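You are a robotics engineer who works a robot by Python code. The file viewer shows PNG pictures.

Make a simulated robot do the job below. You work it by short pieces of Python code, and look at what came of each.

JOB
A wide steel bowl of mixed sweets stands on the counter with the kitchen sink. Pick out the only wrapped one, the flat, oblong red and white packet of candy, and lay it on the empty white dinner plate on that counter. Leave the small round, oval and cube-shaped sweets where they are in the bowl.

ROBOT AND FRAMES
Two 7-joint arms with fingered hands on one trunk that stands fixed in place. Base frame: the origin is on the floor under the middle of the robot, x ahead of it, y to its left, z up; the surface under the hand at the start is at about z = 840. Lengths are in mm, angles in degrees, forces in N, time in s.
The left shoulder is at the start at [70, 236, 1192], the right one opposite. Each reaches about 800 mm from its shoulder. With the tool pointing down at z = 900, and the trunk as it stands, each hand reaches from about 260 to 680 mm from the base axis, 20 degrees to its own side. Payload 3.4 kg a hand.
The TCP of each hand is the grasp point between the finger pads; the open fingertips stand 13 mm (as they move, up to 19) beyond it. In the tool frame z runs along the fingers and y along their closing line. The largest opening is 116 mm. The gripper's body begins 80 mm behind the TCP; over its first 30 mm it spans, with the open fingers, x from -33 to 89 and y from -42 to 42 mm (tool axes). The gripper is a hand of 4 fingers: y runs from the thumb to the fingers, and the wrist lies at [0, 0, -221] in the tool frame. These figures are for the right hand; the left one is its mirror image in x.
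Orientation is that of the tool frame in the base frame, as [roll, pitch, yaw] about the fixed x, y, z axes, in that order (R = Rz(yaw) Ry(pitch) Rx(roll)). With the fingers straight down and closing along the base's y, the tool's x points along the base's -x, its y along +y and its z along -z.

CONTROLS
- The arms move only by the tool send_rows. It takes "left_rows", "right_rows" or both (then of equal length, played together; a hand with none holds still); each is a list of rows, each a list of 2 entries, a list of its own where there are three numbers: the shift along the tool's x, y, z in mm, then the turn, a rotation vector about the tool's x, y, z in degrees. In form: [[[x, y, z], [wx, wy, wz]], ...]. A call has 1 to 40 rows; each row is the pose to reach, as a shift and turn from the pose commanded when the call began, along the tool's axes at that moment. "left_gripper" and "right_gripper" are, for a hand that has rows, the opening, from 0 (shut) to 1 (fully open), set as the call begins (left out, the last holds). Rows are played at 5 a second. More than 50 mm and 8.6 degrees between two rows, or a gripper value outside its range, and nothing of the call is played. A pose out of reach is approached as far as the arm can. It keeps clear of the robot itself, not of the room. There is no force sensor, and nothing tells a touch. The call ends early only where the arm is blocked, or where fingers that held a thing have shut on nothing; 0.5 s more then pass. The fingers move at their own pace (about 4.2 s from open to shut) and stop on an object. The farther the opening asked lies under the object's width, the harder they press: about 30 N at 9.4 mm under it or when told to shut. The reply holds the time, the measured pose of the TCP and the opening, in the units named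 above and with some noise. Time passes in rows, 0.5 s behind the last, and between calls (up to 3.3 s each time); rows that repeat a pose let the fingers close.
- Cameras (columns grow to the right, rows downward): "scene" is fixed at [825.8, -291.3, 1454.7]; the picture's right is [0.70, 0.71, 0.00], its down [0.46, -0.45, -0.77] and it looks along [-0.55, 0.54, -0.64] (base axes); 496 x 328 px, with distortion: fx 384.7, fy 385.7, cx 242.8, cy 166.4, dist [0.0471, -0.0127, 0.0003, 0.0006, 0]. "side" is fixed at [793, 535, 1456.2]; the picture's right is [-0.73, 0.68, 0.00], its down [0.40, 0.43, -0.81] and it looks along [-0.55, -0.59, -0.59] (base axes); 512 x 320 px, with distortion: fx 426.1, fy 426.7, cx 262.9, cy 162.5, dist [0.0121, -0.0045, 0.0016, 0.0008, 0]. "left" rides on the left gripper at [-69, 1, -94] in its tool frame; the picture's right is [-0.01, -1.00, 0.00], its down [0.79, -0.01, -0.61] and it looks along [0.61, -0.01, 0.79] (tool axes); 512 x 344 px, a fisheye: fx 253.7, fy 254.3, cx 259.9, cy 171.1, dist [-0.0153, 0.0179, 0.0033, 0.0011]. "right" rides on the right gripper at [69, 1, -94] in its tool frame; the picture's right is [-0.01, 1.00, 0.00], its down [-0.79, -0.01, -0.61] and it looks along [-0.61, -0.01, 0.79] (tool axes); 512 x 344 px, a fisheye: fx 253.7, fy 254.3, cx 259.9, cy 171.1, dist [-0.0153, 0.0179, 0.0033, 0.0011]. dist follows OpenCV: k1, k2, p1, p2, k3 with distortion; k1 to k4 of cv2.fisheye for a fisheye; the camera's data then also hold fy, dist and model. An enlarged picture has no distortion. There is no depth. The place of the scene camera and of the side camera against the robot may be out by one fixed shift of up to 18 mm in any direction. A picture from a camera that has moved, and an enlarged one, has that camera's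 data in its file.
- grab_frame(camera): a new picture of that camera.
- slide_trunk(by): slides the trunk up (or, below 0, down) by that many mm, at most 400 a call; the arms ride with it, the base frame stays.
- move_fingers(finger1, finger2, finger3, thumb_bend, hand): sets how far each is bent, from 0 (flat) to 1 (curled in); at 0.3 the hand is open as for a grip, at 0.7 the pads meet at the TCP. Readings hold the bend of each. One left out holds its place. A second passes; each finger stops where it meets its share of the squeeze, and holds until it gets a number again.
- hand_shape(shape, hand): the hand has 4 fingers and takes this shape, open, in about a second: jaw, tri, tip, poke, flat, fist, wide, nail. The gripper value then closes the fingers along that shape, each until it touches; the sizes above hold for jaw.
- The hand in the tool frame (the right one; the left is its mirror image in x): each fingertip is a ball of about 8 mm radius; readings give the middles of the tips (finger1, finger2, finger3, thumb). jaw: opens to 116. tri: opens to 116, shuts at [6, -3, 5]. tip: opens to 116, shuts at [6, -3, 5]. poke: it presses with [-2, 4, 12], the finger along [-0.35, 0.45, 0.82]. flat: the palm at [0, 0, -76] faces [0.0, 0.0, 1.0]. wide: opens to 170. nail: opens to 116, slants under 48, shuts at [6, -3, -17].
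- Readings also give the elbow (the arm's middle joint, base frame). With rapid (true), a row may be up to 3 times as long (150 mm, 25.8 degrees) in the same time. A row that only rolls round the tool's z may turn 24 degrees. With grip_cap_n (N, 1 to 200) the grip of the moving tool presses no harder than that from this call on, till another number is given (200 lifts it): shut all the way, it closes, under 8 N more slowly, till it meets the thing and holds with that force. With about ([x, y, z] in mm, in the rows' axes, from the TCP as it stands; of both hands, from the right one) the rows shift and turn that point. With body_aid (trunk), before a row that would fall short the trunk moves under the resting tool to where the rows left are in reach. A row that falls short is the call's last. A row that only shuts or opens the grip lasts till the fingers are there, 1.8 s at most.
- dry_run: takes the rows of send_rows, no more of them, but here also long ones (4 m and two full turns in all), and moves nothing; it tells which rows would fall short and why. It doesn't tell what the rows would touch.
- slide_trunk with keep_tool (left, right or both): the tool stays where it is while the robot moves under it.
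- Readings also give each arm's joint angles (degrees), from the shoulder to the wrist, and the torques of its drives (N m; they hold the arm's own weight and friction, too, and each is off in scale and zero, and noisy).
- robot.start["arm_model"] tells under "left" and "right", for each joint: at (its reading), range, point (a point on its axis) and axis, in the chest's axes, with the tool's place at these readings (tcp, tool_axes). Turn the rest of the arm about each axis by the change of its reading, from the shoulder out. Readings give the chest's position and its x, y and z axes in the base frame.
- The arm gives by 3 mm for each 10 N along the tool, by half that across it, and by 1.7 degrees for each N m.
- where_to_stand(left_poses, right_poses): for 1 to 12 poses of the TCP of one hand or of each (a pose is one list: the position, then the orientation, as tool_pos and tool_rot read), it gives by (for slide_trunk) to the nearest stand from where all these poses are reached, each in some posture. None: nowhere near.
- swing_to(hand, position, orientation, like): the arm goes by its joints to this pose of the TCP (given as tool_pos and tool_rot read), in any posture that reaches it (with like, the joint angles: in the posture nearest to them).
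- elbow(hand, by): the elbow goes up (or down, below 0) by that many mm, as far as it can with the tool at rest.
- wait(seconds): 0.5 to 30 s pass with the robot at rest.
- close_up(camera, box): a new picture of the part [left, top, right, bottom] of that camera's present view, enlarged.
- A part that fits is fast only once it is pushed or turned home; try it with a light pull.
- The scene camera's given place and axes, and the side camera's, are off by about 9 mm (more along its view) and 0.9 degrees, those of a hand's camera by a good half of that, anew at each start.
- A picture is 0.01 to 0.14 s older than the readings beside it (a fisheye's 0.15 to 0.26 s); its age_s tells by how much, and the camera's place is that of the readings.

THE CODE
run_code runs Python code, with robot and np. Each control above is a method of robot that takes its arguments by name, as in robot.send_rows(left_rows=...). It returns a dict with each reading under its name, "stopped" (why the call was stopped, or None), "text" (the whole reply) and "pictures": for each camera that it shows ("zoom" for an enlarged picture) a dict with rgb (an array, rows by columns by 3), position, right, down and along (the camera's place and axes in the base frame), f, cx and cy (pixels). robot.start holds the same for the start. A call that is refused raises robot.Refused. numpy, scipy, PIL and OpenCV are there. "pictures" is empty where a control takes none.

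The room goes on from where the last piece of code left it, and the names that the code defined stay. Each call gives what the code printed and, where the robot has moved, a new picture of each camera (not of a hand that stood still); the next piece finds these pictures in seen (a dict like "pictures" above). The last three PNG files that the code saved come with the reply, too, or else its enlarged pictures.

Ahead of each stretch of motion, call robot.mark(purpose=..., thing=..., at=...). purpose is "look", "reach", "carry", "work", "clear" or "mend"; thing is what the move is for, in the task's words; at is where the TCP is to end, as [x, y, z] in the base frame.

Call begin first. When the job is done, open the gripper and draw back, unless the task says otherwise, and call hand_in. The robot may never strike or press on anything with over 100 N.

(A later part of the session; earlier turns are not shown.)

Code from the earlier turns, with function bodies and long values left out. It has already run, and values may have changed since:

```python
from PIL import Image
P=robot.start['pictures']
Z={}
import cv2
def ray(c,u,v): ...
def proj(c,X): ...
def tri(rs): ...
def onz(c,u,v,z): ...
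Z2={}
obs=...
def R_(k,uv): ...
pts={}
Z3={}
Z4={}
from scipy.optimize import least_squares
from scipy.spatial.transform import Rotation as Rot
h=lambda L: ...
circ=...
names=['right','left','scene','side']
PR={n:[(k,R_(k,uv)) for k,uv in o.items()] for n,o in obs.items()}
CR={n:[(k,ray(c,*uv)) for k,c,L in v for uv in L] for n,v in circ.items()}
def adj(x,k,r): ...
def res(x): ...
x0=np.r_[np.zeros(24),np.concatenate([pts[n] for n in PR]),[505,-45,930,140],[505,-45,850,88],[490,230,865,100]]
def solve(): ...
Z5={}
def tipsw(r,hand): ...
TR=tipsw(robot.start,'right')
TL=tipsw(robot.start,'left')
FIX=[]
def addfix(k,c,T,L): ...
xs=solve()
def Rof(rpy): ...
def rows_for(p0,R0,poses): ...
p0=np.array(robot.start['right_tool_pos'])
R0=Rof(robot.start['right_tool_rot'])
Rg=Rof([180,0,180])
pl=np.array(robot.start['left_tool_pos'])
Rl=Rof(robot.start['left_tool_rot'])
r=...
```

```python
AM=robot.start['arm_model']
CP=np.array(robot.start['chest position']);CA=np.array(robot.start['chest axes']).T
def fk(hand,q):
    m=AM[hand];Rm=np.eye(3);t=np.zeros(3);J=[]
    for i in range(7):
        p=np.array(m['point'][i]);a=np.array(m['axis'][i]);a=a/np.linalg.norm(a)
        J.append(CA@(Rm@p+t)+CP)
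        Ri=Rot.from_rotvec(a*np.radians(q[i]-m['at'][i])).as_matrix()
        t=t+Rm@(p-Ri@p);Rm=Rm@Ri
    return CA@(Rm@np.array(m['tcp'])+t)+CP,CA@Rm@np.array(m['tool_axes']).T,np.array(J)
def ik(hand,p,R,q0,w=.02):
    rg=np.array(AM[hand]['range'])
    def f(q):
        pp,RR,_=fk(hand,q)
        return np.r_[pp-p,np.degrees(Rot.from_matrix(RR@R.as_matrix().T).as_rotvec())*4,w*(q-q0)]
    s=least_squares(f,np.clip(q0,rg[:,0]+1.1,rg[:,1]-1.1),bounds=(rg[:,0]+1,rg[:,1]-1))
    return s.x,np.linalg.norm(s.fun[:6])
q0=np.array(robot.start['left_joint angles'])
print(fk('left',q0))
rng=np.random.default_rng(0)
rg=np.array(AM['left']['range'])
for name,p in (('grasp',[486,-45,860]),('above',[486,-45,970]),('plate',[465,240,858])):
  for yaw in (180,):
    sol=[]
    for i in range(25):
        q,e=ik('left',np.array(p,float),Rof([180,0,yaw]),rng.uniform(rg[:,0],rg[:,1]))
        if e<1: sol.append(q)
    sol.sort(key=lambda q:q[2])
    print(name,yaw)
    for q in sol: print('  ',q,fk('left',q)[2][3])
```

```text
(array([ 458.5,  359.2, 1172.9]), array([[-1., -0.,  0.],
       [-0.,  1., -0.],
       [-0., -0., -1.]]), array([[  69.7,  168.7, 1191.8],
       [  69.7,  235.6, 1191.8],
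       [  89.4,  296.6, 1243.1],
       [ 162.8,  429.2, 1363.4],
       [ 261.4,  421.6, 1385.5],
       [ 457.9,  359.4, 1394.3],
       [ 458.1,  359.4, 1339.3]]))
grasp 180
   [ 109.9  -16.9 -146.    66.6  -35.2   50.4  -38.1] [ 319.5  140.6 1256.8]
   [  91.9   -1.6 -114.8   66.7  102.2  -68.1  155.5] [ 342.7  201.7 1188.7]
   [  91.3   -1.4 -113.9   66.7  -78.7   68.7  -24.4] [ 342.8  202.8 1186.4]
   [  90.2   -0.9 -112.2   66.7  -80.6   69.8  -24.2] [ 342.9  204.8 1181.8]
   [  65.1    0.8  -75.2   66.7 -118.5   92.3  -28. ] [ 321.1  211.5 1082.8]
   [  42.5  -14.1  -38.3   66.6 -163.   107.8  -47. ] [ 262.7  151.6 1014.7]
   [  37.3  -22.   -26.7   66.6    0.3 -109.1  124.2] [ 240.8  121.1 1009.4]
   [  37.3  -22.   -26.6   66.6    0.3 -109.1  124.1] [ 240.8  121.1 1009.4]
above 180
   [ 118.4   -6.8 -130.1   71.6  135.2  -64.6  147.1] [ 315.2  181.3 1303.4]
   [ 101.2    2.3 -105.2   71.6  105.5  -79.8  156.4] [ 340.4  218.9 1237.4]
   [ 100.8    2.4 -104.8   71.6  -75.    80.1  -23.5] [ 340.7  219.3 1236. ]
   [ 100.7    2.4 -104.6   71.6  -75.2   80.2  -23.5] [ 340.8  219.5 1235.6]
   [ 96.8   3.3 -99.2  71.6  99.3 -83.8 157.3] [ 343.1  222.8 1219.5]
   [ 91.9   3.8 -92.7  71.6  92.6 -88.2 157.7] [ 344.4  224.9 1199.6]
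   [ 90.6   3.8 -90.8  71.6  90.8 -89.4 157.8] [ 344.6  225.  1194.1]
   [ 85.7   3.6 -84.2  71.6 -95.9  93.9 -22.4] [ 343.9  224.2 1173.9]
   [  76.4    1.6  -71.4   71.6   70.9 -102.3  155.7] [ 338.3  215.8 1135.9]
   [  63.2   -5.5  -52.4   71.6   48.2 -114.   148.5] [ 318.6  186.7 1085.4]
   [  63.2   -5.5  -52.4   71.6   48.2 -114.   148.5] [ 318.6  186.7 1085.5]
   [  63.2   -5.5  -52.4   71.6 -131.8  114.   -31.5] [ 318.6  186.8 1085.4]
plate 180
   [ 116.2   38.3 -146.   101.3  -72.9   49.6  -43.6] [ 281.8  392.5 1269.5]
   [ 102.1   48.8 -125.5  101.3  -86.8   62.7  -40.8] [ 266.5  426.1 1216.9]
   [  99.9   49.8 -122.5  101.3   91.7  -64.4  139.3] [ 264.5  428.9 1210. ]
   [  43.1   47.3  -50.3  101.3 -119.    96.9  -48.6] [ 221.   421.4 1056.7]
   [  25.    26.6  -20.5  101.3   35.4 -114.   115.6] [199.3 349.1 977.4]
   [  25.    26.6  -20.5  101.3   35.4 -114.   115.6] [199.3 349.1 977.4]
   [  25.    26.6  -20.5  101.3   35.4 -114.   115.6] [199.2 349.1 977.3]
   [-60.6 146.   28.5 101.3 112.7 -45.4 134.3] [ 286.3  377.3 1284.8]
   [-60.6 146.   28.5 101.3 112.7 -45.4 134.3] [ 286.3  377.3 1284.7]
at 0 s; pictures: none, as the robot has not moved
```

```python
def swing_eval(p,like,show=True):
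    q1,e=ik('left',np.array(p,float),Rg,np.array(like,float))
    a=fk('left',q0)[0];b=np.array(p,float);u=(b-a)/np.linalg.norm(b-a);dev=0;mt=0
    if show: print('target',p,q1,e)
    for s in np.linspace(0,1,11):
        pp,RR,J=fk('left',q0+(q1-q0)*s)
        t=np.clip((pp-a)@u,0,np.linalg.norm(b-a));d=np.linalg.norm(pp-a-t*u);dev=max(dev,d)
        tilt=np.degrees(np.arccos(-RR[2,2]));mt=max(mt,tilt)
        if show: print('  ',round(s,1),pp,'dev',round(d),'tilt',round(tilt),'elb',J[3],'wr',J[5])
    return q1,dev,mt
swing_eval([486,-45,1010],[90,4,-90,72,-90,90,-22])
for p in ([486,-45,1010],[480,60,1060],[470,200,1100]):
    for like in ([70,0,-60,72,-125,110,-28],[80,4,-75,72,-105,100,-22],[90,4,-90,72,-90,90,-22],[105,4,-110,72,-70,78,-22]):
        print(p,swing_eval(p,like,False))
sc=P['scene']
Image.fromarray(sc['rgb']).resize((1488,984),Image.LANCZOS).save('sc.png')
Image.fromarray(P['right']['rgb']).resize((1536,1032),Image.LANCZOS).save('rt.png')
Image.fromarray(P['side']['rgb']).resize((1536,960),Image.LANCZOS).save('sd.png')
```

```text
target [486, -45, 1010] [ 93.6   3.6 -87.4  71.  -87.5  93.8 -22.4] 0.000811354410307182
code9:9: RuntimeWarning: invalid value encountered in arccos
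  tilt=np.degrees(np.arccos(-RR[2,2]));mt=max(mt,tilt)
Traceback (most recent call last):
  File "code9", line 12, in <module>
    swing_eval([486,-45,1010],[90,4,-90,72,-90,90,-22])
    ~~~~~~~~~~^^^^^^^^^^^^^^^^^^^^^^^^^^^^^^^^^^^^^^^^^
  File "code9", line 10, in swing_eval
    if show: print('  ',round(s,1),pp,'dev',round(d),'tilt',round(tilt),'elb',J[3],'wr',J[5])
                                                            ~~~~~^^^^^^
ValueError: cannot convert float NaN to integer
at 0 s; pictures: none, as the robot has not moved
```

```python
def swing_eval(p,like,show=True):
    q1,e=ik('left',np.array(p,float),Rg,np.array(like,float))
    a=fk('left',q0)[0];b=np.array(p,float);u=(b-a)/np.linalg.norm(b-a);dev=0;mt=0
    if show: print('target',p,q1,e)
    for s in np.linspace(0,1,11):
        pp,RR,J=fk('left',q0+(q1-q0)*s)
        t=np.clip((pp-a)@u,0,np.linalg.norm(b-a));d=np.linalg.norm(pp-a-t*u);dev=max(dev,d)
        tilt=np.degrees(np.arccos(np.clip(-RR[2,2],-1,1)));mt=max(mt,tilt)
        if show: print('  ',round(s,1),pp,'dev',round(d),'tilt',round(tilt),'elb',J[3],'wr',J[5])
    return q1,dev,mt
swing_eval([486,-45,1010],[90,4,-90,72,-90,90,-22])
for p in ([486,-45,1010],[480,60,1060],[470,200,1100]):
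    for like in ([70,0,-60,72,-125,110,-28],[80,4,-75,72,-105,100,-22],[90,4,-90,72,-90,90,-22],[105,4,-110,72,-70,78,-22]):
        print(p,swing_eval(p,like,False))
sc=P['scene']
Image.fromarray(sc['rgb']).resize((1488,984),Image.LANCZOS).save('sc.png')
Image.fromarray(P['right']['rgb']).resize((1536,1032),Image.LANCZOS).save('rt.png')
Image.fromarray(P['side']['rgb']).resize((1536,960),Image.LANCZOS).save('sd.png')
```

```text
target [486, -45, 1010] [ 93.6   3.6 -87.4  71.  -87.5  93.8 -22.4] 0.000811354410307182
   0.0 [ 458.5  359.2 1172.9] dev 0 tilt 0 elb [ 162.8  429.2 1363.4] wr [ 457.9  359.4 1394.3]
   0.1 [ 437.   441.1 1159.6] dev 86 tilt 8 elb [ 120.3  470.1 1326.3] wr [ 420.5  467.7 1378.8]
   0.2 [ 418.6  485.  1115.1] dev 144 tilt 17 elb [  95.7  497.2 1272.5] wr [ 392.   543.1 1327. ]
   0.3 [ 417.3  484.7 1054.8] dev 177 tilt 26 elb [  94.3  508.8 1211.8] wr [ 388.5  576.2 1254.3]
   0.4 [435.4 441.9 998.6] dev 194 tilt 34 elb [ 116.7  504.1 1155.2] wr [ 414.5  563.3 1182.6]
   0.5 [464.5 365.4 961.6] dev 198 tilt 40 elb [ 158.6  483.6 1112.8] wr [ 461.9  506.9 1132. ]
   0.6 [491.5 269.  949.4] dev 175 tilt 42 elb [ 211.8  448.8 1091.8] wr [ 514.   415.2 1114.1]
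   0.7 [505.8 168.2 957. ] dev 132 tilt 39 elb [ 266.   402.1 1094.9] wr [ 551.4  300.4 1128.6]
   0.8 [504.8  76.9 974.6] dev 82 tilt 31 elb [ 310.9  346.7 1120.2] wr [ 560.1  176.8 1164.2]
   0.9 [494.7   4.7 993. ] dev 36 tilt 18 elb [ 338.4  286.1 1161.6] wr [ 536.1   58.  1203.9]
   1.0 [ 486.  -45. 1010.] dev 0 tilt 0 elb [ 343.9  223.9 1210.1] wr [ 486.   -45.  1231.4]
[486, -45, 1010] (array([  71.9,   -3.5,  -57. ,   71. , -120.7,  113.8,  -27.6]), np.float64(248.46945264630182), np.float64(31.94531499379399))
[486, -45, 1010] (array([  83.1,    1.7,  -73. ,   71. , -102.3,  103.4,  -23.3]), np.float64(221.34241328779163), np.float64(36.80887900137179))
[486, -45, 1010] (array([ 93.6,   3.6, -87.4,  71. , -87.5,  93.8, -22.4]), np.float64(198.29675175435747), np.float64(41.908845064887345))
[486, -45, 1010] (array([ 107.6,    1.8, -106.7,   71. ,  -67.9,   81.3,  -25.2]), np.float64(174.25561523778092), np.float64(50.15929601371249))
[480, 60, 1060] (array([  80.9,   19. ,  -62.4,   88.1, -100.3,  114. ,  -25.2]), np.float64(181.03330174990842), np.float64(28.95006945712618))
[480, 60, 1060] (array([ 84.4,  20.6, -67.1,  88.1, -96.3, 110.7, -24.7]), np.float64(175.24844355086043), np.float64(30.085792721251174))
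[480, 60, 1060] (array([ 97.4,  23.7, -83.7,  88.1, -83.4,  99.4, -24.7]), np.float64(157.10031676553768), np.float64(34.76173084814177))
[480, 60, 1060] (array([ 115. ,   22.3, -106.1,   88.1,  -66.7,   85.1,  -28.5]), np.float64(138.17585000436358), np.float64(42.93494163827869))
[470, 200, 1100] (array([ 88.1,  44.1, -64.6,  98.1, -87.9, 114. , -35.9]), np.float64(151.32934572432526), np.float64(22.591777172481354))
[470, 200, 1100] (array([ 88.1,  44.1, -64.6,  98.1, -87.9, 114. , -35.9]), np.float64(151.32925118841757), np.float64(22.592988495566832))
[470, 200, 1100] (array([100.2,  46.8, -80.1,  98.1, -80.4, 106. , -36.8]), np.float64(146.75117035894507), np.float64(25.789874116605752))
[470, 200, 1100] (array([ 121.3,   45.9, -107. ,   98.1,  -68. ,   93.2,  -40.4]), np.float64(139.1383157071323), np.float64(33.073113680429486))
at 0 s; pictures: sc.png, rt.png, sd.png
```

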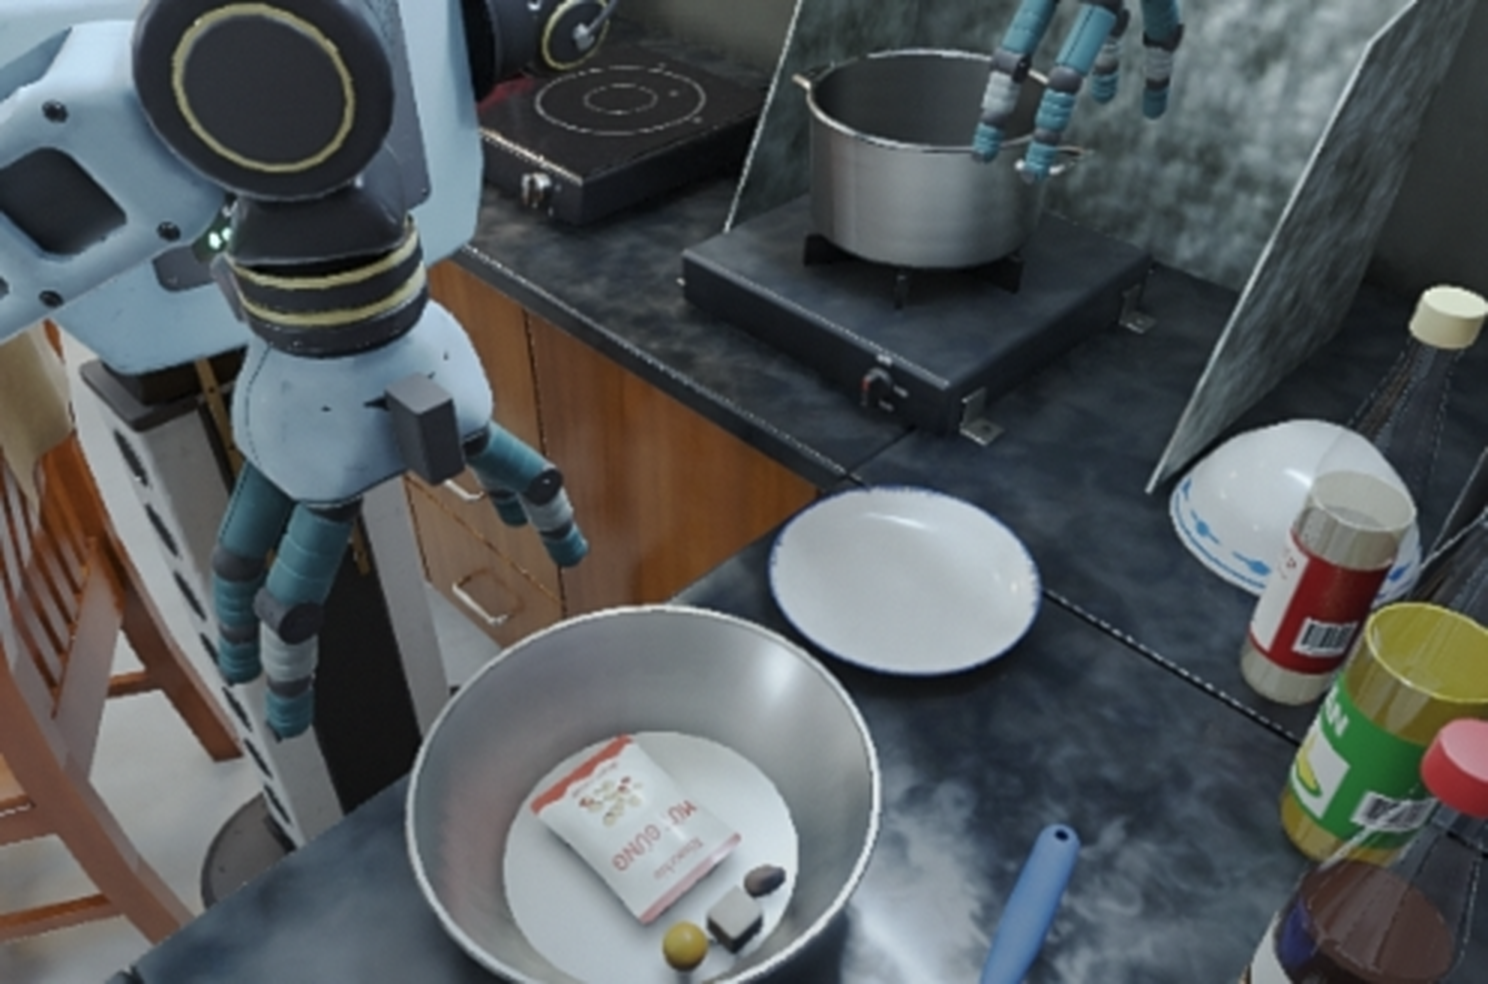

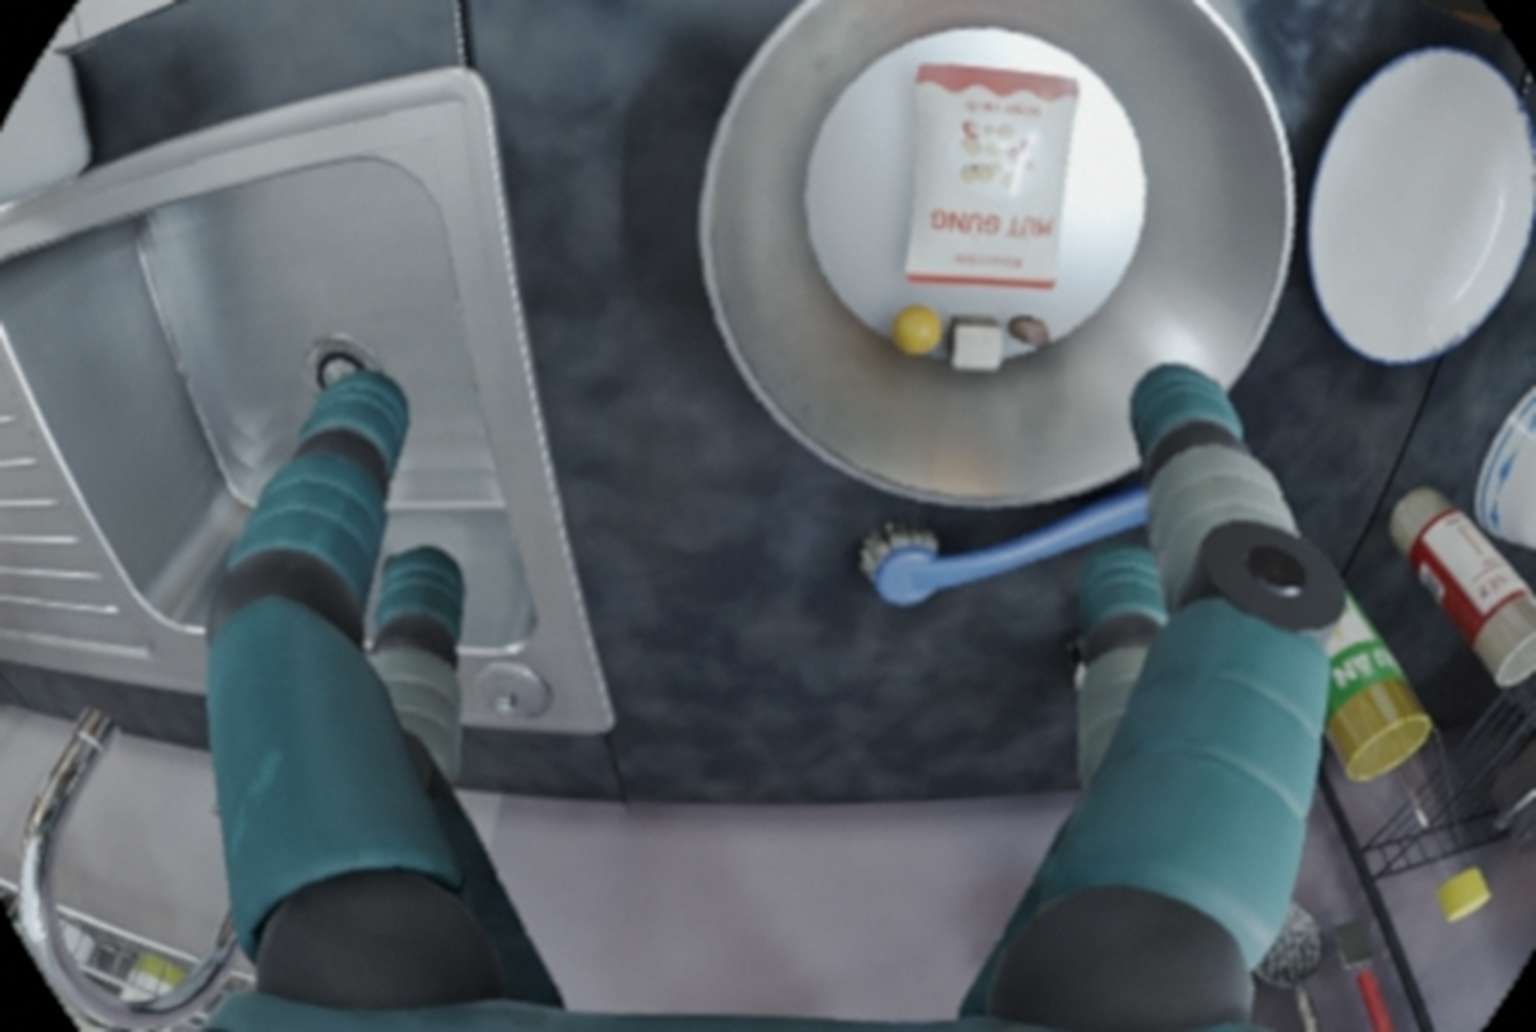

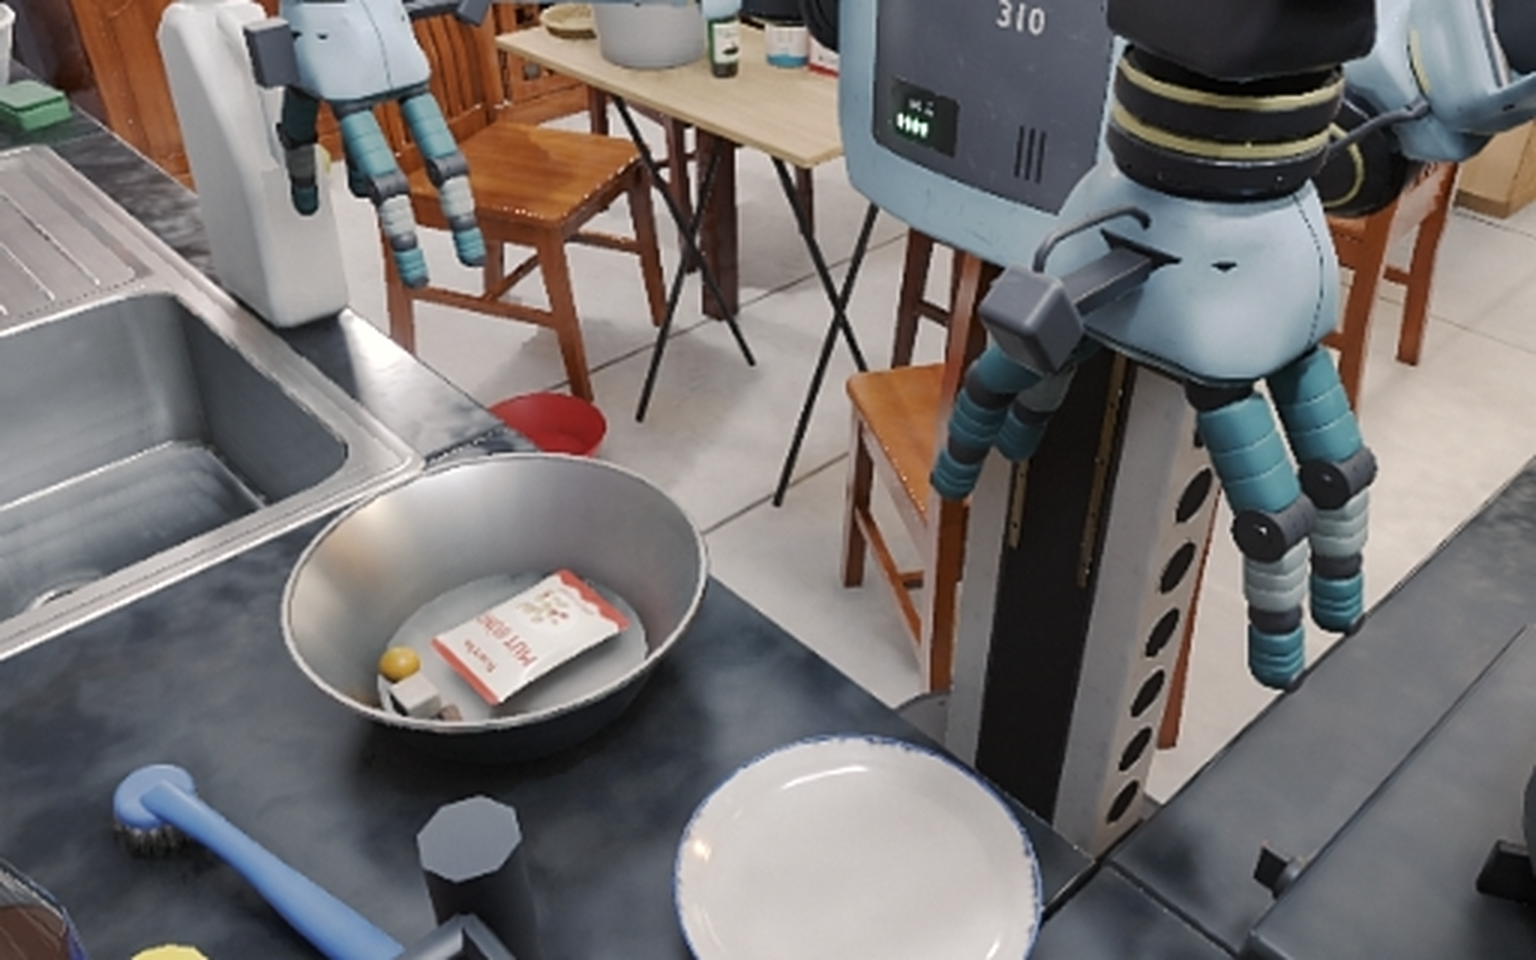

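```python
Z6={}
Z6['scene']=robot.close_up(camera='scene',box=[220,0,496,180])['pictures']['zoom']
Z6['left']=robot.close_up(camera='left',box=[50,130,230,320])['pictures']['zoom']
for k,v in Z6.items():
    Image.fromarray(v['rgb']).resize((v['rgb'].shape[1]*2,v['rgb'].shape[0]*2),Image.LANCZOS).save(f'z6_{k}.png')
Image.fromarray(P['left']['rgb']).resize((1536,1032),Image.LANCZOS).save('lf.png')
```

```text
at 0 s; pictures: z6_scene.png, z6_left.png, lf.png
```

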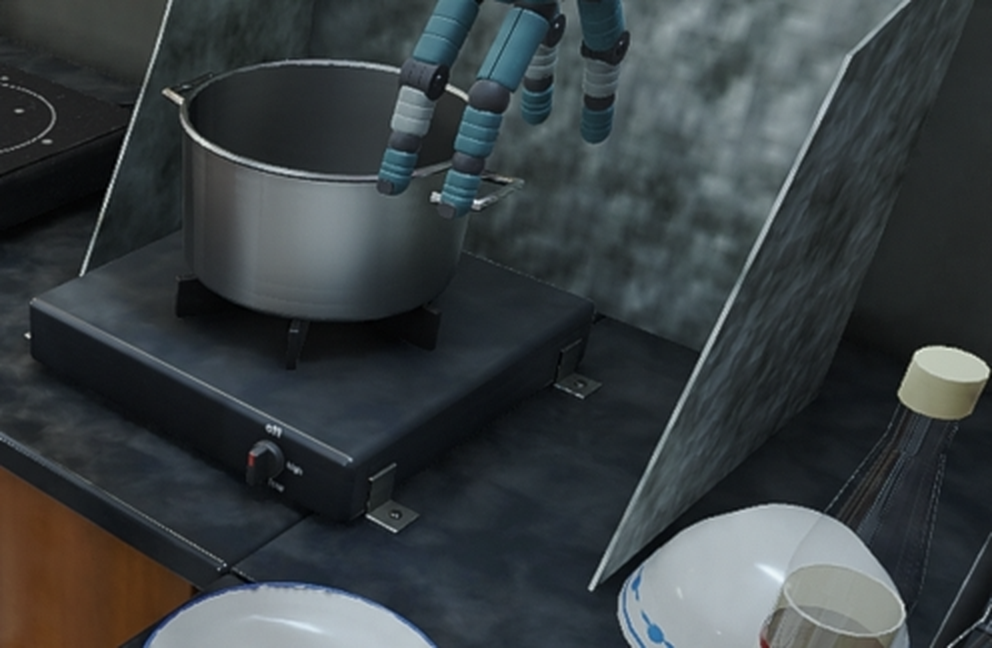

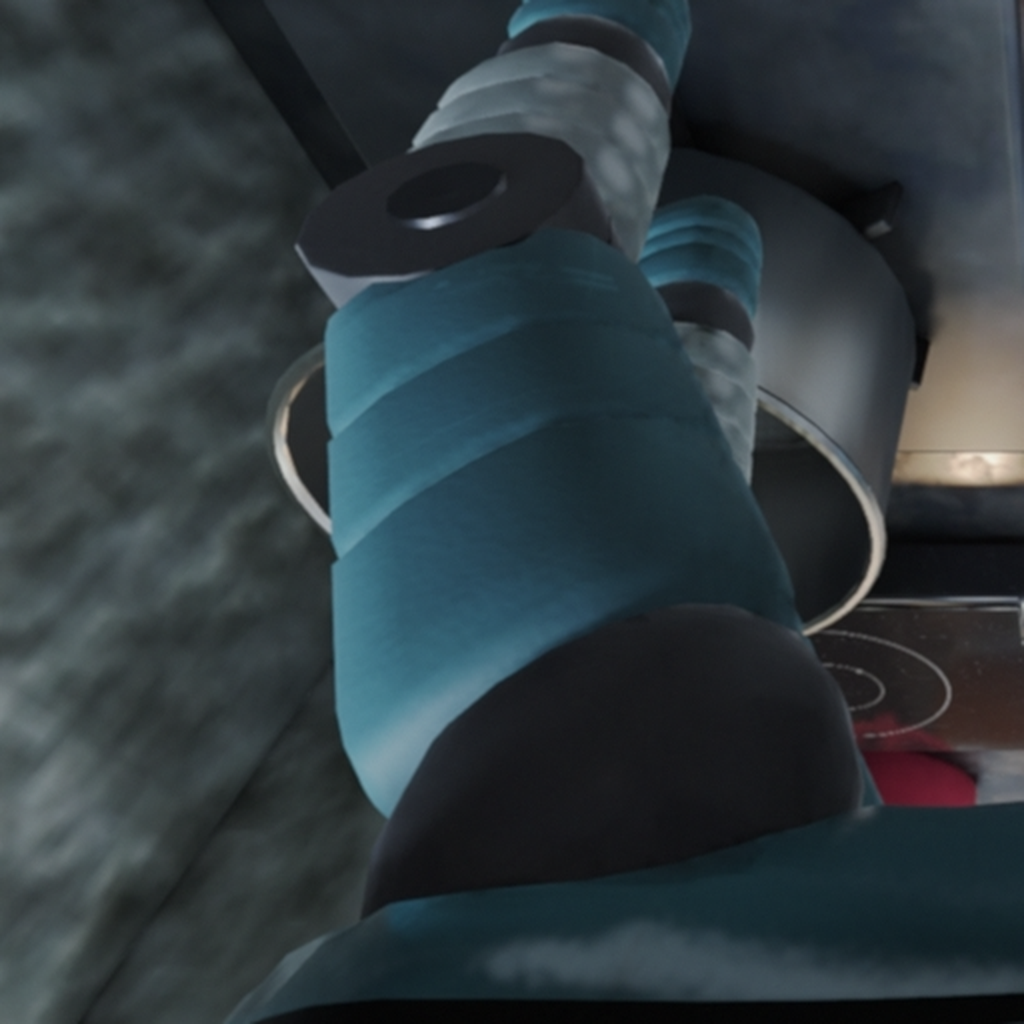

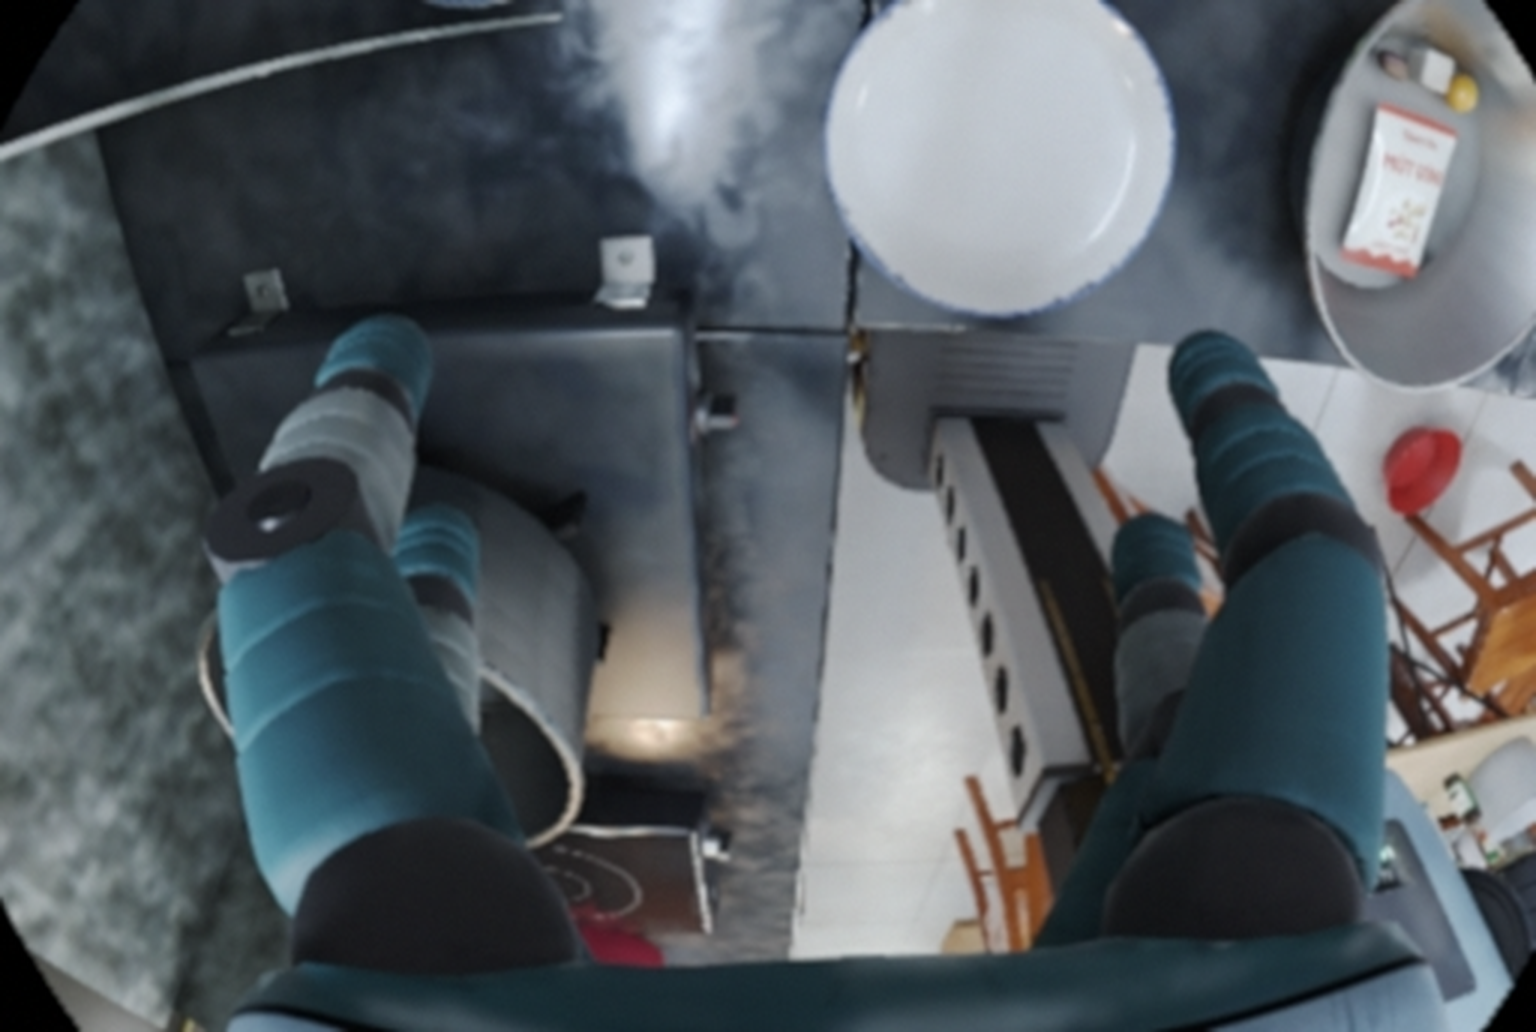

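```python
def cr(k,c,uv,s=1): return adj(xs,k,ray(c,(uv[0]+.5)/s-.5,(uv[1]+.5)/s-.5))
def hit(r,ax,val): o,d=r;return o+d*(val-o[ax])/d[ax]
rs=[cr('scene',Z6['scene'],u,2) for u in[(180,115),(230,70),(320,60),(400,70),(465,95),(340,179),(240,161),(440,168)]]+[cr('left',Z6['left'],u,2) for u in[(268,430),(320,346),(330,537),(760,386),(850,460),(886,545),(810,634)]]
s=least_squares(lambda c:[np.linalg.norm(hit(r,2,c[2])[:2]-c[:2])-c[3] for r in rs],[250,560,1060,110]);pot=s.x;print('pot',pot,s.fun)
print('handle',hit(cr('scene',Z6['scene'],(522,185),2),2,pot[2]-10),hit(cr('scene',Z6['scene'],(478,208),2),2,pot[2]-10))
w0=tri([cr('scene',Z6['scene'],(590,588),2),cr('left',P['left'],(560,17),3)]);print('wing foot',w0)
print('wing top',hit(cr('scene',Z6['scene'],(848,55),2),0,w0[0][0]))
print('bracket',tri([cr('scene',Z6['scene'],(397,515),2),cr('left',P['left'],(626,258),3)]))
f0=hit(cr('scene',Z6['scene'],(82,273),2),2,842);print('far wing (if foot on counter)',f0)
xw=2*pot[0]-w0[0][0]
print(xw,hit(cr('scene',Z6['scene'],(82,273),2),0,xw),hit(cr('scene',Z6['scene'],(165,0),2),0,xw))
```

```text
pot [ 197.3  587.  1055.3  119.6] [-1.2 -0.3 -0.8 -2.5 -3.1 -0.6 -1.  -2.7  1.5  1.1  4.7  2.8  0.7 -0.1
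  1.4]
handle [ 357.1  599.8 1045.3] [ 356.5  544.8 1045.3]
wing foot (array([533.8, 482.9, 843.4]), [1.5, 1.5])
wing top [ 533.8  625.9 1174.5]
bracket (array([389.8, 454.8, 844.1]), [0.8, 0.8])
far wing (if foot on counter) [-49.  558.1 842. ]
-139.1748876800201 [-139.2  646.8  777. ] [-139.2  759.9 1028.3]
at 0 s; pictures: none, as the robot has not moved
```

```python
from scipy.spatial import cKDTree
ob={}
a=np.linspace(0,2*np.pi,80)
ob['pot']=np.r_[np.c_[197+120*np.cos(a),587+120*np.sin(a),np.full(80,1056)],[[x,y,1050] for x in(320,340,360) for y in range(540,640,10)]]
ob['stove']=np.array([[x,y,905] for x in range(30,380,10) for y in range(415,760,10)])
ob['wing']=np.array([[x,y,z] for x in(534,9) for z in range(843,1260,8) for y in np.arange(483+.43*(min(z,1175)-843),900,10)])
ob['bowl']=np.c_[501+132*np.cos(a),-45+132*np.sin(a),np.full(80,923)]
KD={k:cKDTree(v) for k,v in ob.items()}
def body(hand,q):
    p,R,J=fk(hand,q);sx=-1 if hand=='left' else 1
    S=[(p+R@np.array([x,y*s,z]),12) for x in(-19,19) for s in(-1,1) for y,z in((66,5),(60,-35),(35,-75))]
    S+=[(p+R@np.array([sx*72,0,-98]),25),(p+R@np.array([0,0,-110]),50),(p+R@np.array([0,0,-160]),50)]
    S+=[(J[3]+(J[5]-J[3])*t,65) for t in np.linspace(0,1,7)]+[(J[1]+(J[3]-J[1])*t,65) for t in(.5,.75)]
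    return np.array([s[0] for s in S]),np.array([s[1] for s in S])
def clear(qa,qb):
    out={k:1e9 for k in KD};zmin=1e9
    for s in np.linspace(0,1,41):
        q=qa+(qb-qa)*s;C,r=body('left',q);zmin=min(zmin,fk('left',q)[0][2])
        for k in KD: out[k]=min(out[k],round((KD[k].query(C)[0]-r).min()))
    return out,round(zmin)
for p in ([486,-45,1010],[486,-45,1040],[486,-45,1070],[486,-45,1100]):
    for like in ([90,4,-90,72,-90,90,-22],[100,4,-100,72,-80,85,-22],[110,4,-110,72,-70,78,-22]):
        q1,dev,mt=swing_eval(p,like,False)
        print(p,q1,round(dev),round(mt),clear(q0,q1))
qr0=np.array(robot.start['right_joint angles'])
ql,_=ik('left',np.array([486,-45,1050.]),Rg,np.array([100,4,-100,72,-80,85,-22.]))
for pr in ([483,-260,1125],[475,-290,1125]):
    qr,e=ik('right',np.array(pr,float),Rg,qr0)
    A,ra=body('left',ql);B,rb=body('right',qr)
    print(pr,qr,e,(np.linalg.norm(A[:,None]-B[None],axis=2)-ra[:,None]-rb[None]).min())
print('jug',hit(cr('side',P['side'],(345,310),3),2,842),hit(cr('side',P['side'],(280,328),3),2,842))
```

```text
[486, -45, 1010] [ 93.6   3.6 -87.4  71.  -87.5  93.8 -22.4] 198 42 ({'pot': -25, 'stove': 34, 'wing': 37, 'bowl': 22}, 949)
[486, -45, 1010] [101.    3.2 -97.6  71.  -77.3  87.1 -23.3] 184 46 ({'pot': -18, 'stove': 45, 'wing': 40, 'bowl': 22}, 964)
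[486, -45, 1010] [ 108.4    1.6 -107.8   71.   -66.7   80.6  -25.4] 173 51 ({'pot': -12, 'stove': 55, 'wing': 43, 'bowl': 22}, 978)
[486, -45, 1040] [ 96.3   3.  -85.5  69.7 -85.7  96.7 -22.9] 188 43 ({'pot': -22, 'stove': 46, 'wing': 39, 'bowl': 46}, 969)
[486, -45, 1040] [103.6   2.9 -95.7  69.7 -75.5  90.1 -24. ] 173 47 ({'pot': -15, 'stove': 57, 'wing': 42, 'bowl': 45}, 982)
[486, -45, 1040] [ 110.9    1.6 -105.9   69.7  -65.    83.8  -26.2] 162 52 ({'pot': -9, 'stove': 66, 'wing': 45, 'bowl': 45}, 995)
[486, -45, 1070] [ 99.1   2.2 -83.7  67.6 -84.   99.5 -23.6] 178 45 ({'pot': -19, 'stove': 58, 'wing': 40, 'bowl': 68}, 986)
[486, -45, 1070] [106.2   2.3 -93.9  67.6 -73.8  93.2 -24.8] 164 48 ({'pot': -11, 'stove': 68, 'wing': 43, 'bowl': 68}, 998)
[486, -45, 1070] [ 113.3    1.2 -104.1   67.6  -63.4   87.2  -27.2] 152 53 ({'pot': -6, 'stove': 76, 'wing': 47, 'bowl': 68}, 1010)
[486, -45, 1100] [102.    1.  -82.   64.7 -82.5 102.4 -24.6] 167 46 ({'pot': -16, 'stove': 69, 'wing': 40, 'bowl': 90}, 1002)
[486, -45, 1100] [108.8   1.3 -92.2  64.7 -72.3  96.4 -26. ] 156 50 ({'pot': -8, 'stove': 78, 'wing': 43, 'bowl': 89}, 1013)
[486, -45, 1100] [ 115.6    0.5 -102.4   64.7  -61.9   90.7  -28.4] 146 54 ({'pot': -3, 'stove': 85, 'wing': 47, 'bowl': 88}, 1023)
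[483, -260, 1125] [ 95.7  50.3 -70.1  92.2 -85.1 114.  133.6] 0.002623646182286865 71.68018208246554
[475, -290, 1125] [ 96.2  55.3 -70.8  93.7 -84.5 114.  130.1] 0.0033152389259920507 100.5248728913466
jug [ 349.3 -570.3  842. ] [ 411.7 -579.7  842. ]
at 0 s; pictures: none, as the robot has not moved
```

```python
for p in ([486,-45,1060],[482,30,1080],[478,100,1090],[474,160,1110],[470,220,1130]):
    for like in ([110,20,-100,85,-70,85,-30],[125,20,-115,85,-60,80,-30],[140,20,-135,85,-45,75,-40]):
        q1,dev,mt=swing_eval(p,like,False)
        A,ra=body('left',q1);B,rb=body('right',qr0)
        print(p,q1,round(dev),round(mt),clear(q0,q1),'to right',round((np.linalg.norm(A[:,None]-B[None],axis=2)-ra[:,None]-rb[None]).min()))
```

```text
[486, -45, 1060] [ 109.3    2.1 -100.1   68.4  -68.7   88.7  -25.7] 160 50 ({'pot': -9, 'stove': 70, 'wing': 45, 'bowl': 60}, 1000) to right -15
[486, -45, 1060] [ 117.4   -0.3 -111.9   68.4  -56.2   82.   -29.2] 149 56 ({'pot': -4, 'stove': 80, 'wing': 49, 'bowl': 60}, 1013) to right -15
[486, -45, 1060] [ 126.9   -5.5 -126.4   68.4  -39.2   74.7  -35.9] 135 63 ({'pot': -1, 'stove': 89, 'wing': 53, 'bowl': 63}, 1028) to right -15
[482, 30, 1080] [ 112.6   17.  -100.1   82.   -68.2   90.   -26.9] 140 45 ({'pot': 14, 'stove': 88, 'wing': 67, 'bowl': 107}, 1029) to right 29
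[482, 30, 1080] [ 122.3   14.2 -113.1   82.   -56.8   82.1  -31. ] 131 50 ({'pot': 20, 'stove': 96, 'wing': 70, 'bowl': 99}, 1040) to right 29
[482, 30, 1080] [ 133.2    7.8 -128.5   82.   -40.9   73.6  -38.6] 117 58 ({'pot': 21, 'stove': 105, 'wing': 75, 'bowl': 93}, 1053) to right 29
[478, 100, 1090] [ 114.6   29.8 -100.6   90.8  -68.8   91.8  -30.6] 136 39 ({'pot': 31, 'stove': 98, 'wing': 74, 'bowl': 149}, 1043) to right 98
[478, 100, 1090] [ 125.9   26.6 -115.3   90.8  -58.3   83.3  -34.9] 128 45 ({'pot': 37, 'stove': 103, 'wing': 73, 'bowl': 132}, 1051) to right 98
[478, 100, 1090] [ 137.9   19.2 -132.1   90.8  -43.4   73.8  -42.7] 115 53 ({'pot': 39, 'stove': 109, 'wing': 73, 'bowl': 108}, 1060) to right 98
[474, 160, 1110] [ 117.1   39.6 -100.3   94.6  -68.8   95.6  -35.9] 136 35 ({'pot': 28, 'stove': 110, 'wing': 72, 'bowl': 168}, 1058) to right 154
[474, 160, 1110] [ 129.6   36.3 -116.7   94.6  -59.2   87.1  -40. ] 130 41 ({'pot': 36, 'stove': 110, 'wing': 71, 'bowl': 168}, 1062) to right 154
[474, 160, 1110] [ 142.7   28.2 -135.3   94.6  -45.3   77.2  -47.7] 119 49 ({'pot': 44, 'stove': 112, 'wing': 71, 'bowl': 140}, 1066) to right 154
[470, 220, 1130] [119.3  48.2 -99.8  95.5 -69.5 100.3 -42.5] 141 31 ({'pot': 24, 'stove': 121, 'wing': 70, 'bowl': 197}, 1071) to right 213
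[470, 220, 1130] [ 133.    45.  -117.8   95.5  -60.8   92.1  -46.3] 137 37 ({'pot': 29, 'stove': 117, 'wing': 69, 'bowl': 191}, 1070) to right 213
[470, 220, 1130] [ 147.4   36.3 -138.7   95.5  -47.5   81.9  -53.7] 127 45 ({'pot': 38, 'stove': 112, 'wing': 69, 'bowl': 179}, 1068) to right 213
at 0 s; pictures: none, as the robot has not moved
```

```python
for p in ([478,110,1120],[450,100,1090],[450,100,1120],[440,90,1080],[460,110,1100]):
    for like in ([125,20,-115,85,-60,80,-30],[133,20,-123,85,-52,78,-35]):
        q1,dev,mt=swing_eval(p,like,False)
        A,ra=body('left',q1);B,rb=body('right',qr0)
        print(p,q1,round(dev),round(mt),clear(q0,q1),'to right',round((np.linalg.norm(A[:,None]-B[None],axis=2)-ra[:,None]-rb[None]).min()))
q1,_,_=swing_eval([450,100,1090],[125,20,-115,85,-60,80,-30])
```

```text
[478, 110, 1120] [ 128.2   27.7 -114.    88.9  -56.7   87.3  -36.7] 126 45 ({'pot': 39, 'stove': 113, 'wing': 73, 'bowl': 157}, 1065) to right 103
[478, 110, 1120] [ 134.3   24.7 -122.5   88.9  -50.    82.7  -40.1] 120 49 ({'pot': 43, 'stove': 115, 'wing': 73, 'bowl': 145}, 1068) to right 103
[450, 100, 1090] [ 128.3   29.5 -115.1   98.4  -58.    82.2  -30.7] 119 44 ({'pot': 45, 'stove': 113, 'wing': 73, 'bowl': 140}, 1064) to right 98
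[450, 100, 1090] [ 135.    26.2 -123.6   98.4  -51.4   77.1  -34.4] 113 48 ({'pot': 45, 'stove': 116, 'wing': 72, 'bowl': 130}, 1069) to right 98
[450, 100, 1120] [ 130.3   29.1 -113.2   95.7  -55.8   86.1  -31.9] 116 45 ({'pot': 47, 'stove': 124, 'wing': 72, 'bowl': 162}, 1077) to right 93
[450, 100, 1120] [ 137.    26.  -121.8   95.7  -49.2   81.3  -35.6] 110 48 ({'pot': 48, 'stove': 126, 'wing': 72, 'bowl': 152}, 1081) to right 93
[440, 90, 1080] [ 128.    28.8 -115.2  100.8  -58.3   80.3  -28.2] 117 44 ({'pot': 43, 'stove': 113, 'wing': 73, 'bowl': 131}, 1063) to right 89
[440, 90, 1080] [ 134.9   25.3 -123.5  100.8  -51.6   75.1  -31.9] 110 48 ({'pot': 44, 'stove': 117, 'wing': 73, 'bowl': 123}, 1069) to right 89
[460, 110, 1100] [ 128.5   30.1 -115.    95.8  -57.8   84.1  -33.3] 122 44 ({'pot': 43, 'stove': 113, 'wing': 72, 'bowl': 148}, 1064) to right 106
[460, 110, 1100] [ 135.1   26.8 -123.6   95.8  -51.2   79.1  -36.9] 116 47 ({'pot': 46, 'stove': 116, 'wing': 72, 'bowl': 137}, 1068) to right 106
target [450, 100, 1090] [ 128.3   29.5 -115.1   98.4  -58.    82.2  -30.7] 0.002860820146300466
   0.0 [ 458.5  359.2 1172.9] dev 0 tilt 0 elb [ 162.8  429.2 1363.4] wr [ 457.9  359.4 1394.3]
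   0.1 [ 431.7  425.4 1170. ] dev 72 tilt 8 elb [ 113.4  464.2 1338.3] wr [ 413.8  452.  1389.1]
   0.2 [ 412.8  455.1 1142.6] dev 111 tilt 18 elb [  82.7  489.9 1295.6] wr [ 381.   515.3 1353.2]
   0.3 [ 412.4  445.8 1105.6] dev 119 tilt 28 elb [  76.4  505.2 1245.8] wr [ 373.8  541.7 1301.4]
   0.4 [ 428.7  401.6 1076.2] dev 110 tilt 37 elb [  94.8  509.3 1200.7] wr [ 394.3  528.9 1254.1]
   0.5 [ 450.2  332.5 1063.9] dev 96 tilt 42 elb [ 132.9  502.5 1171.2] wr [ 431.7  480.5 1227.5]
   0.6 [ 464.   252.3 1067.7] dev 68 tilt 44 elb [ 181.4  485.4 1164.4] wr [ 468.7  405.5 1227.6]
   0.7 [ 463.9  176.8 1078.1] dev 37 tilt 40 elb [ 229.   459.6 1182.4] wr [ 490.   316.4 1248. ]
   0.8 [ 454.   120.3 1085.1] dev 11 tilt 31 elb [ 265.   426.8 1222.4] wr [ 489.5  227.6 1275.5]
   0.9 [ 445.7   93.1 1086.1] dev 9 tilt 17 elb [ 281.5  388.9 1277.2] wr [ 472.3  152.1 1297.8]
   1.0 [ 450.  100. 1090.] dev 0 tilt 0 elb [ 274.3  347.8 1337.5] wr [ 450.   100.  1311.4]
at 0 s; pictures: none, as the robot has not moved
```

```python
robot.mark(purpose='reach',thing='red and white packet of candy',at=[486,-45,862])
r=robot.swing_to(hand='left',position=[450,100,1090],orientation=[180,0,180],like=[128.3,29.5,-115.1,98.4,-58,82.2,-30.7])
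print(r['text'])
```

```text
clock: 4.6
left_tool_pos: [450.2, 100.4, 1089.7]
left_tool_rot: [180.0, -0.3, -179.8]
left_width: 115.9
left_shape: jaw
left_bend: [0.3, 0.3, 0.3, 0.3]
left_fingertips: [[-18.1, 66.0, 5.5], [18.7, 65.4, 4.9], [18.8, -65.4, 4.6], [-18.3, -66.2, 4.4]]
left_joint angles: [126.6, 30.6, -112.5, 99.1, -59.6, 83.8, -29.2]
left_joint torques: [14.97, -0.61, 7.32, -3.64, 0.17, 0.04, -0.05]
left_elbow: [276.0, 351.9, 1331.3]
right_tool_pos: [482.6, -148.3, 1123.2]
right_tool_rot: [-180.0, -0.1, 180.0]
right_width: 115.9
right_shape: jaw
right_bend: [0.3, 0.3, 0.3, 0.3]
right_fingertips: [[19.0, 65.6, 4.9], [-19.0, 65.9, 5.2], [-18.7, -65.9, 5.2], [19.4, -66.3, 5.1]]
right_joint angles: [92.8, 33.7, -66.1, 90.7, -87.2, 115.4, 148.2]
right_joint torques: [13.14, 0.03, 7.02, -0.79, -0.17, -0.08, -0.14]
right_elbow: [309.9, -366.3, 1214.6]
trunk travel left (down, up): [-699.0, 241.0]
chest position: [4.2, 0.1, 1191.8]
chest axes: [[1.0, 0.0, -0.003], [0.0, 1.0, 0.0001], [0.003, -0.0001, 1.0]]
at 5 s; pictures: scene, left, side
```

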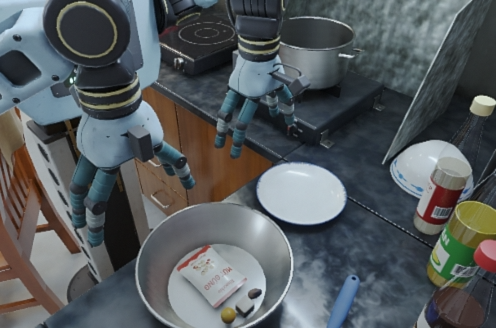

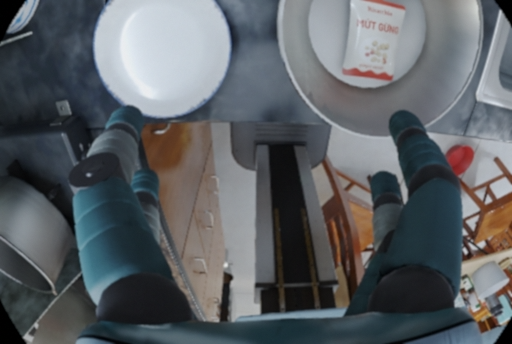

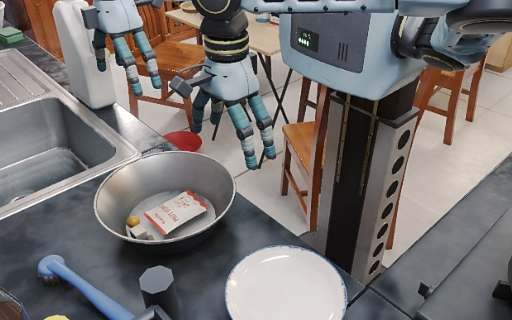

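```python
cur=r
Z7={}
Z7['pk']=robot.close_up(camera='left',box=[305,0,435,100])['pictures']['zoom']
Z7['plate']=robot.close_up(camera='left',box=[85,0,240,125])['pictures']['zoom']
for k,v in Z7.items():
    Image.fromarray(v['rgb']).resize((v['rgb'].shape[1]*2,v['rgb'].shape[0]*2),Image.LANCZOS).save(f'z7_{k}.png')
pl=np.array([450,100,1090.]);Rl=Rg
L=[([475,20,1040],Rg),([486,-45,960],Rg),([486,-45,860],Rg),([486,-45,970],Rg),([465,240,950],Rg),([465,240,858],Rg),([465,240,1020],Rg)]
Rr=[([480,-280,1125],R0)]*len(L)
print(robot.dry_run(left_rows=rows_for(pl,Rl,L),right_rows=rows_for(p0,R0,Rr))['text'])
```

```text
every row is in reach
left fingertips at the last pose, as now bent (base frame): [[484.0, 306.0, 1015.0], [446.0, 306.0, 1015.0], [446.0, 174.0, 1015.0], [484.0, 174.0, 1015.0]]
right fingertips at the last pose, as now bent (base frame): [[460.0, -215.0, 1120.0], [498.0, -215.0, 1120.0], [498.0, -347.0, 1120.0], [460.0, -347.0, 1120.0]]
at 5 s; pictures: scene, side, z7_pk.png, z7_plate.png
```

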